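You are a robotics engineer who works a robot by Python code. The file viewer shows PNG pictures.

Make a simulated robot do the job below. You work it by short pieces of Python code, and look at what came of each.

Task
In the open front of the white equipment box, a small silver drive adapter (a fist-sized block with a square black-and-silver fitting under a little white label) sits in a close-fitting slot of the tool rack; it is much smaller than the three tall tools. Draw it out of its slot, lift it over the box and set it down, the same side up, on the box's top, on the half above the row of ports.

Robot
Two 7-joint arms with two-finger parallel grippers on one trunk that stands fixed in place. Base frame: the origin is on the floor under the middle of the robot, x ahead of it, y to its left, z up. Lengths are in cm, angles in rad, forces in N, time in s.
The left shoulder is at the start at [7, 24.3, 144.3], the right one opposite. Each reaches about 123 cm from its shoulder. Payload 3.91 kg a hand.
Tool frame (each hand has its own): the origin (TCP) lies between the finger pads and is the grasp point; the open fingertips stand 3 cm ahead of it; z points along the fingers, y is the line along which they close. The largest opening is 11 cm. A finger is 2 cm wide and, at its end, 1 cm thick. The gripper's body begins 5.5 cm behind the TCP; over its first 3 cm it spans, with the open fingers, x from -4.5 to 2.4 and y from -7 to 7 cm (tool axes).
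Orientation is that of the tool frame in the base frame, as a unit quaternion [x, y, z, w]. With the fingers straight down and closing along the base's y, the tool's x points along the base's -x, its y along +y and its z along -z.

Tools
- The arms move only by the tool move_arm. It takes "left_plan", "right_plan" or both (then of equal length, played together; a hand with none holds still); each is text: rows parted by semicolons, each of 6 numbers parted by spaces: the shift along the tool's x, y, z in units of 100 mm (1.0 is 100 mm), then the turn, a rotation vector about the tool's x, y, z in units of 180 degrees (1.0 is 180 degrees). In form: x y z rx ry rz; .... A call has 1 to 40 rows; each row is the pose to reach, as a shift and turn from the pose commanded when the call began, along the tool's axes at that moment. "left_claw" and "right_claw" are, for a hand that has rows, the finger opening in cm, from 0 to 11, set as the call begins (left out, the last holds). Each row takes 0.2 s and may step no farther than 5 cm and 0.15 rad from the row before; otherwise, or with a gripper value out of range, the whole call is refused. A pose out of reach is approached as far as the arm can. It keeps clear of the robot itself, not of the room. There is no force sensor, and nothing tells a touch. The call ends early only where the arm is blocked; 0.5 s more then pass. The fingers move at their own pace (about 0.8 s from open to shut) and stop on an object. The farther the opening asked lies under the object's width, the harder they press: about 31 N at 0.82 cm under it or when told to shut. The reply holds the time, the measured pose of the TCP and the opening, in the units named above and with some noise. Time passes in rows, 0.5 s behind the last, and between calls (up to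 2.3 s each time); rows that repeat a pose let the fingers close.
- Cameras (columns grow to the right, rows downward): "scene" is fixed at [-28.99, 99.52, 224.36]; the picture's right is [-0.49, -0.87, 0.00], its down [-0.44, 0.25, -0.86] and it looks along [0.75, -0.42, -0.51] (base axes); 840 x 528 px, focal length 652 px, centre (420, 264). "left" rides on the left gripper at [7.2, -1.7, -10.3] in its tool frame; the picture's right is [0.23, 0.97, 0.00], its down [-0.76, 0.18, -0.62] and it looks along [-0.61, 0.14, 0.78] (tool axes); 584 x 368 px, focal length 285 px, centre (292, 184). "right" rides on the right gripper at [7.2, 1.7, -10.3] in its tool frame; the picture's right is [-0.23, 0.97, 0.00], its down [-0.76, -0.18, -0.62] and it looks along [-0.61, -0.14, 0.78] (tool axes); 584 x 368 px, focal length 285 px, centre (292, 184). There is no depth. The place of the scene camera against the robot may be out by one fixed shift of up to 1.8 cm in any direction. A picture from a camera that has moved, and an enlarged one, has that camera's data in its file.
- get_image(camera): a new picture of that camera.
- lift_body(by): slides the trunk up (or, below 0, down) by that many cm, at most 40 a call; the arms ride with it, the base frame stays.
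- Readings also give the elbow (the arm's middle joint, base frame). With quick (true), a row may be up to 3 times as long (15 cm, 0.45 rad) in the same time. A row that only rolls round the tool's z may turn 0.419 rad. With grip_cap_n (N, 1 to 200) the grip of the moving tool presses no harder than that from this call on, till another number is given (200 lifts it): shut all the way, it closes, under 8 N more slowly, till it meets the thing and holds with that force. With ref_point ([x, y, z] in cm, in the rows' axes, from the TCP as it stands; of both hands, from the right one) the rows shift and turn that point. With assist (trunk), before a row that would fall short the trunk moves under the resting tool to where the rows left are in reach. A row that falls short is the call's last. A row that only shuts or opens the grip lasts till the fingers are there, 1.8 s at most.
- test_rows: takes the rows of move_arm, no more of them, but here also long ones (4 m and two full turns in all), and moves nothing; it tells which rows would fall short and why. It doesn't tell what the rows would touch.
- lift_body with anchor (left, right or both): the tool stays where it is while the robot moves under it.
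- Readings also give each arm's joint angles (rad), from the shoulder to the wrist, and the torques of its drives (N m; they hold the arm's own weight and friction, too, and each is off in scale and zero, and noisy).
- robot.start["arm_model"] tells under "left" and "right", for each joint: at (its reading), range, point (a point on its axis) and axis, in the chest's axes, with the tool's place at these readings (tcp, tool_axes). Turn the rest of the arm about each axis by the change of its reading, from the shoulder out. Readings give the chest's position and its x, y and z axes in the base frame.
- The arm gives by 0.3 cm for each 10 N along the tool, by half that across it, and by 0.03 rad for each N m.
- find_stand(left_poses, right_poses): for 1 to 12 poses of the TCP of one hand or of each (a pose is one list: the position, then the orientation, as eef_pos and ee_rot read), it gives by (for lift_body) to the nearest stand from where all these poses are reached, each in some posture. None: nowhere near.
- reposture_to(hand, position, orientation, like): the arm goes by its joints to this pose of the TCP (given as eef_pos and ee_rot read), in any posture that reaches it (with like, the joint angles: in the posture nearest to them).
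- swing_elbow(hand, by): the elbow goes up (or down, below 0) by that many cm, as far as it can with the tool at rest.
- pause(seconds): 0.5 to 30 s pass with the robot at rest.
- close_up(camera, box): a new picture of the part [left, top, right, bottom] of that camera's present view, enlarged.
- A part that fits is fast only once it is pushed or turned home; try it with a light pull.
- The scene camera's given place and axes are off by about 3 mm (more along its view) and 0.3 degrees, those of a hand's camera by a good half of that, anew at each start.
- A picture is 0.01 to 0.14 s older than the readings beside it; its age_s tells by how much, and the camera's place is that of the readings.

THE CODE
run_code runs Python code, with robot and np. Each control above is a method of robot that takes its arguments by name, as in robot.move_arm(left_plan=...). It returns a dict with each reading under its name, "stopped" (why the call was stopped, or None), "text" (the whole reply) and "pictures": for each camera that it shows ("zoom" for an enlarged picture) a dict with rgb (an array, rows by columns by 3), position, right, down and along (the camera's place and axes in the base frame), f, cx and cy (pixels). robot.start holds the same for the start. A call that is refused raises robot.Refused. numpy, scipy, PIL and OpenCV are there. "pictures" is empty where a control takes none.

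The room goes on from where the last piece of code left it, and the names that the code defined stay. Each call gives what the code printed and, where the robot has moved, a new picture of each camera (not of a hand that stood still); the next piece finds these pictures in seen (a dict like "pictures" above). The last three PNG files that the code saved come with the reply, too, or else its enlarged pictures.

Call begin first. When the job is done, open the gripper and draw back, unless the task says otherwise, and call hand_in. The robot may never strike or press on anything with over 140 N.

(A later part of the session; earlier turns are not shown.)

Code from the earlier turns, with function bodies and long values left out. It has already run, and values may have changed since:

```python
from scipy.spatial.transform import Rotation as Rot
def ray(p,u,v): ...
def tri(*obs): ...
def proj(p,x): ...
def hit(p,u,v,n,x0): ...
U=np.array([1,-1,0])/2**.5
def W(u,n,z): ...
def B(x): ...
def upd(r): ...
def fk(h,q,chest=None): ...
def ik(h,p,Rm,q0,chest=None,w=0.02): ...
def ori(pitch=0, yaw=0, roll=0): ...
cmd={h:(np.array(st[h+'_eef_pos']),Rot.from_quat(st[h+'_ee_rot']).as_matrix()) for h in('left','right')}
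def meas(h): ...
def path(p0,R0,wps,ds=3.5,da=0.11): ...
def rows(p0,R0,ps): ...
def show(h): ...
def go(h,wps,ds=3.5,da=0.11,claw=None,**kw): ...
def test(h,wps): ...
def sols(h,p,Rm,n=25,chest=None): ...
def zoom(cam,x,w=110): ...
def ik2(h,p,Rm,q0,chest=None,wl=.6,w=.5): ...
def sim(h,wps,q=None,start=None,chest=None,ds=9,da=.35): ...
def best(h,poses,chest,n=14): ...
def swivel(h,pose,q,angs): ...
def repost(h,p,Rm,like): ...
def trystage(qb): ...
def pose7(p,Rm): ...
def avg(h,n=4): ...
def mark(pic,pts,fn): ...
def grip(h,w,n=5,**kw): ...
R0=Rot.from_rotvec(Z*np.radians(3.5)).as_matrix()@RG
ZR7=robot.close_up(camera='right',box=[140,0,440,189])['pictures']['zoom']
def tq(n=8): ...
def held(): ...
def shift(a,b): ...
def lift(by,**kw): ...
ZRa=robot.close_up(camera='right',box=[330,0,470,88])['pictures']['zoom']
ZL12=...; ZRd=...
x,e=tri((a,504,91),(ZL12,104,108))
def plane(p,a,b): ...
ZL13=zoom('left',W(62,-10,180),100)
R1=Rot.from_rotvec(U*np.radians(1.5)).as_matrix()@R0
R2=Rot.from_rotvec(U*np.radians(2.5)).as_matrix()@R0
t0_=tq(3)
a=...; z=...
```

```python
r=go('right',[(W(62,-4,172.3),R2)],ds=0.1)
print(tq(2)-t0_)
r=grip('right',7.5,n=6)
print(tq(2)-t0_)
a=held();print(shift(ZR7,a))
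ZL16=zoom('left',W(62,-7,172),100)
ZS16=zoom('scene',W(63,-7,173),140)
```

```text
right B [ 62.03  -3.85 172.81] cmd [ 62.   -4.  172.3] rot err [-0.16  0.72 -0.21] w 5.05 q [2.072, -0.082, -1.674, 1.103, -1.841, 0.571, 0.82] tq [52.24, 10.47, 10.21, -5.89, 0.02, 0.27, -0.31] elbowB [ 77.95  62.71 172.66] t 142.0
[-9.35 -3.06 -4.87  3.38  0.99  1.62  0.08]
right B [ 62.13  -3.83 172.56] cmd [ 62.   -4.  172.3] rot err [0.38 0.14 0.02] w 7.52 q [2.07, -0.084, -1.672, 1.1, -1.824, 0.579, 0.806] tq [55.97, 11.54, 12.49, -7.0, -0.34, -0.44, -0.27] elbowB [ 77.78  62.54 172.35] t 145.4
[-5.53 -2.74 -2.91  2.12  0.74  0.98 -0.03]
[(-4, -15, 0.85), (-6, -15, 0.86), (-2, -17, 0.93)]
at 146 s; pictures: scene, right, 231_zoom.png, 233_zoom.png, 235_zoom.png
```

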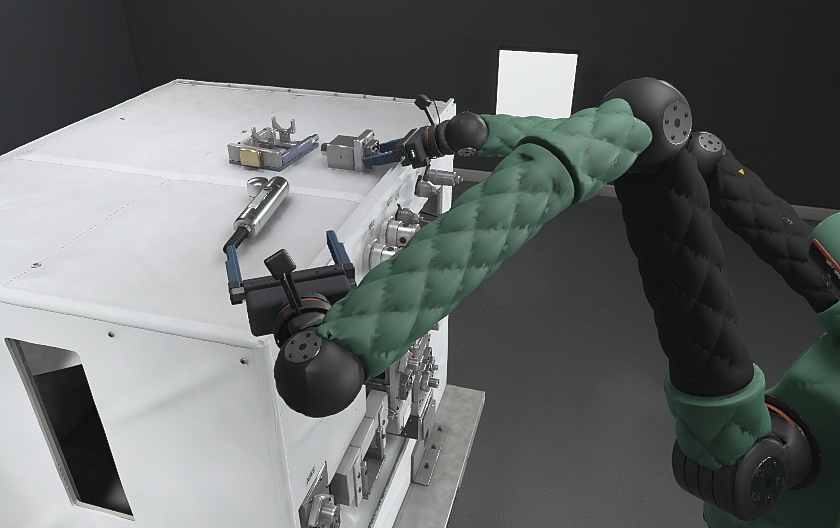

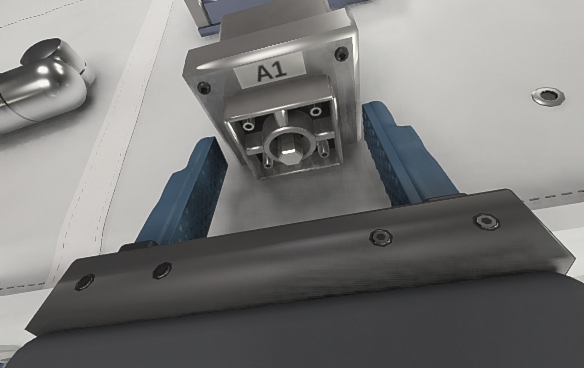

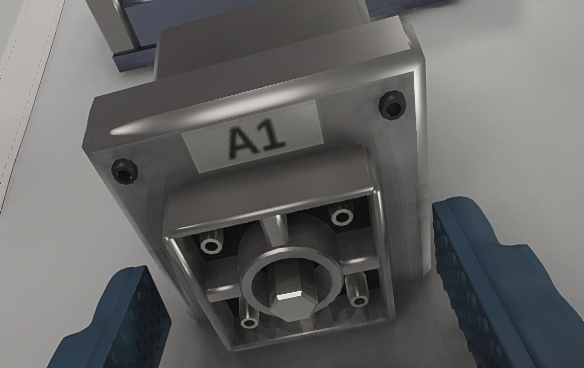

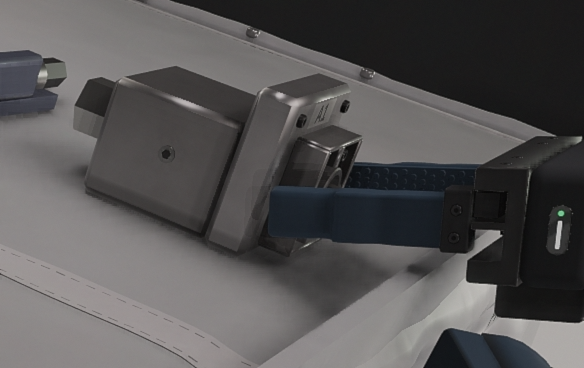

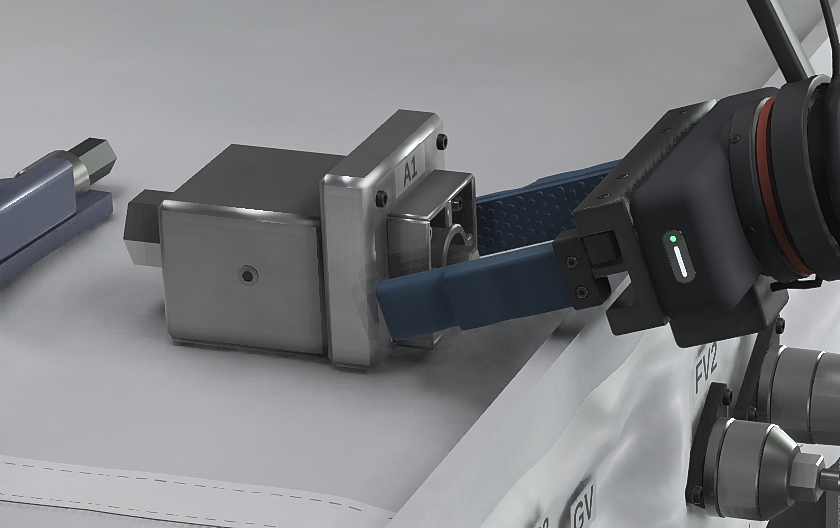

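```python
r=go('right',[(W(62,-2.8,173.2),R2),(W(62,0,177),R2)],ds=0.6)
r=go('right',[(W(62,12,184),R2),(W(64,24,192),ori(0,0))],ds=2.5,claw=11)
wl=[(W(-8,20,192),ori(0,-48))]
t=robot.test_rows(left_plan=rows(*cmd['left'],path(*cmd['left'],wl,4,.12)))['text'];print(t)
if 'every row' in t: r=go('left',wl)
upd(robot.pause(seconds=3))
ZR17=zoom('right',W(62,-10,172),170)
ZL17=zoom('left',W(62,-10,172),100)
ZS17=robot.close_up(camera='scene',box=[200,90,480,266])['pictures']['zoom']
```

```text
right B [ 62.13   0.06 177.3 ] cmd [ 62.  -0. 177.] rot err [0.38 0.14 0.02] w 7.52 q [2.126, -0.023, -1.648, 1.178, -1.791, 0.623, 0.813] tq [53.53, 9.96, 12.73, -7.91, -0.37, -0.29, -0.37] elbowB [ 79.2   65.88 175.62] t 149.0
right B [ 64.19  24.15 192.26] cmd [ 64.  24. 192.] rot err [ 0.15 -0.27  0.2 ] w 11.02 q [2.269, 0.374, -1.52, 1.693, -2.182, 0.648, 1.239] tq [43.8, 1.45, 12.67, -9.49, -0.6, -0.07, -0.38] elbowB [ 89.39  85.52 180.44] t 152.0
every row is in reach
left B [ -8.24  20.18 192.28] cmd [ -8.  20. 192.] rot err [ 0.    0.08 -0.08] w 10.98 q [2.88, 0.017, 1.278, 1.855, -1.396, -1.974, 1.339] tq [6.8, -18.39, -5.36, -15.71, 1.06, -0.17, 0.11] elbowB [ 21.78  55.07 199.92] t 154.2
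at 157 s; pictures: scene, right, left, 243_zoom.png, 245_zoom.png, 246_zoom.png
```

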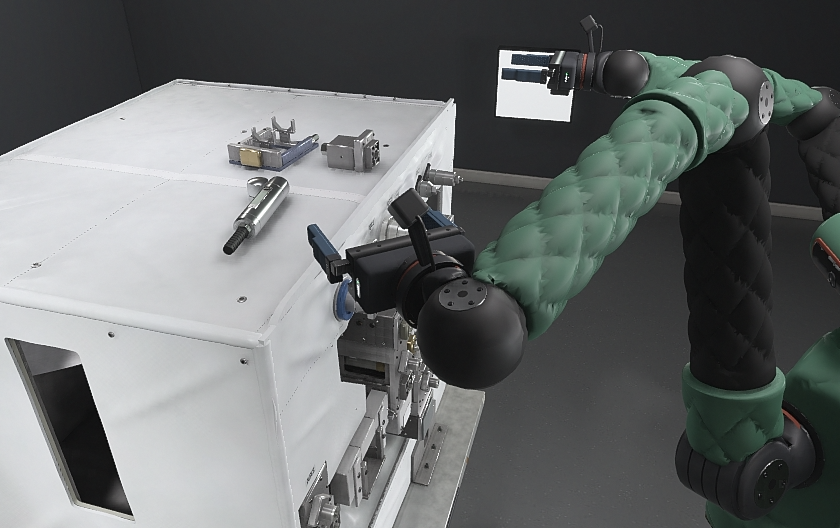

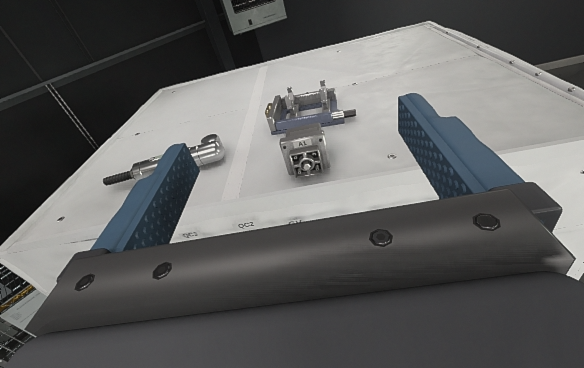

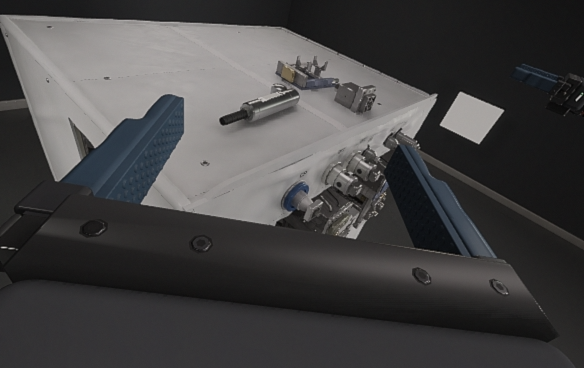

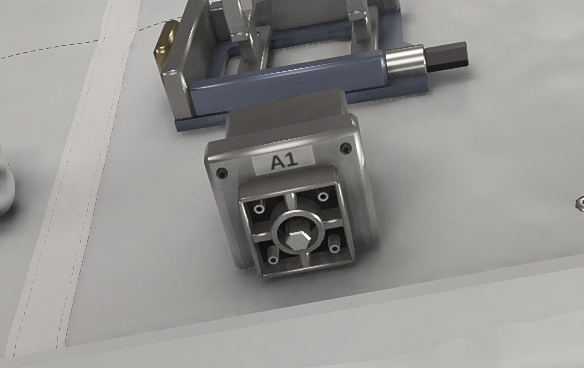

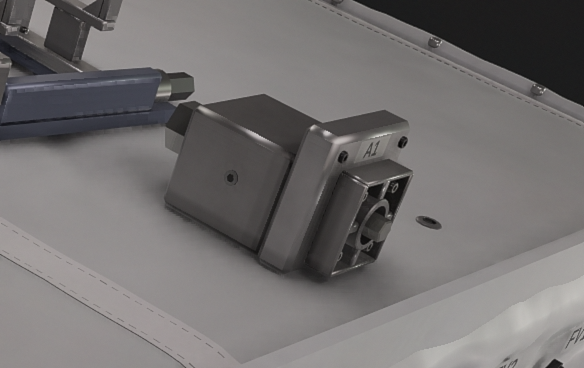

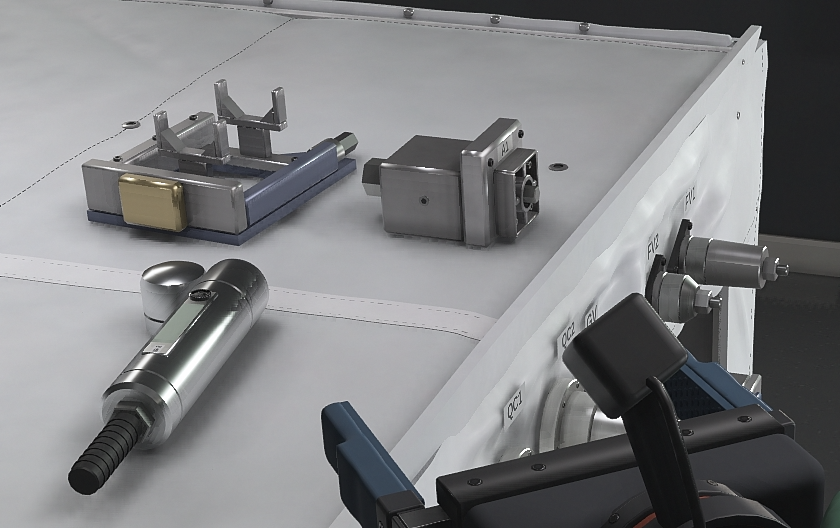

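Request:
hand_in()

```text
Handed in.
```

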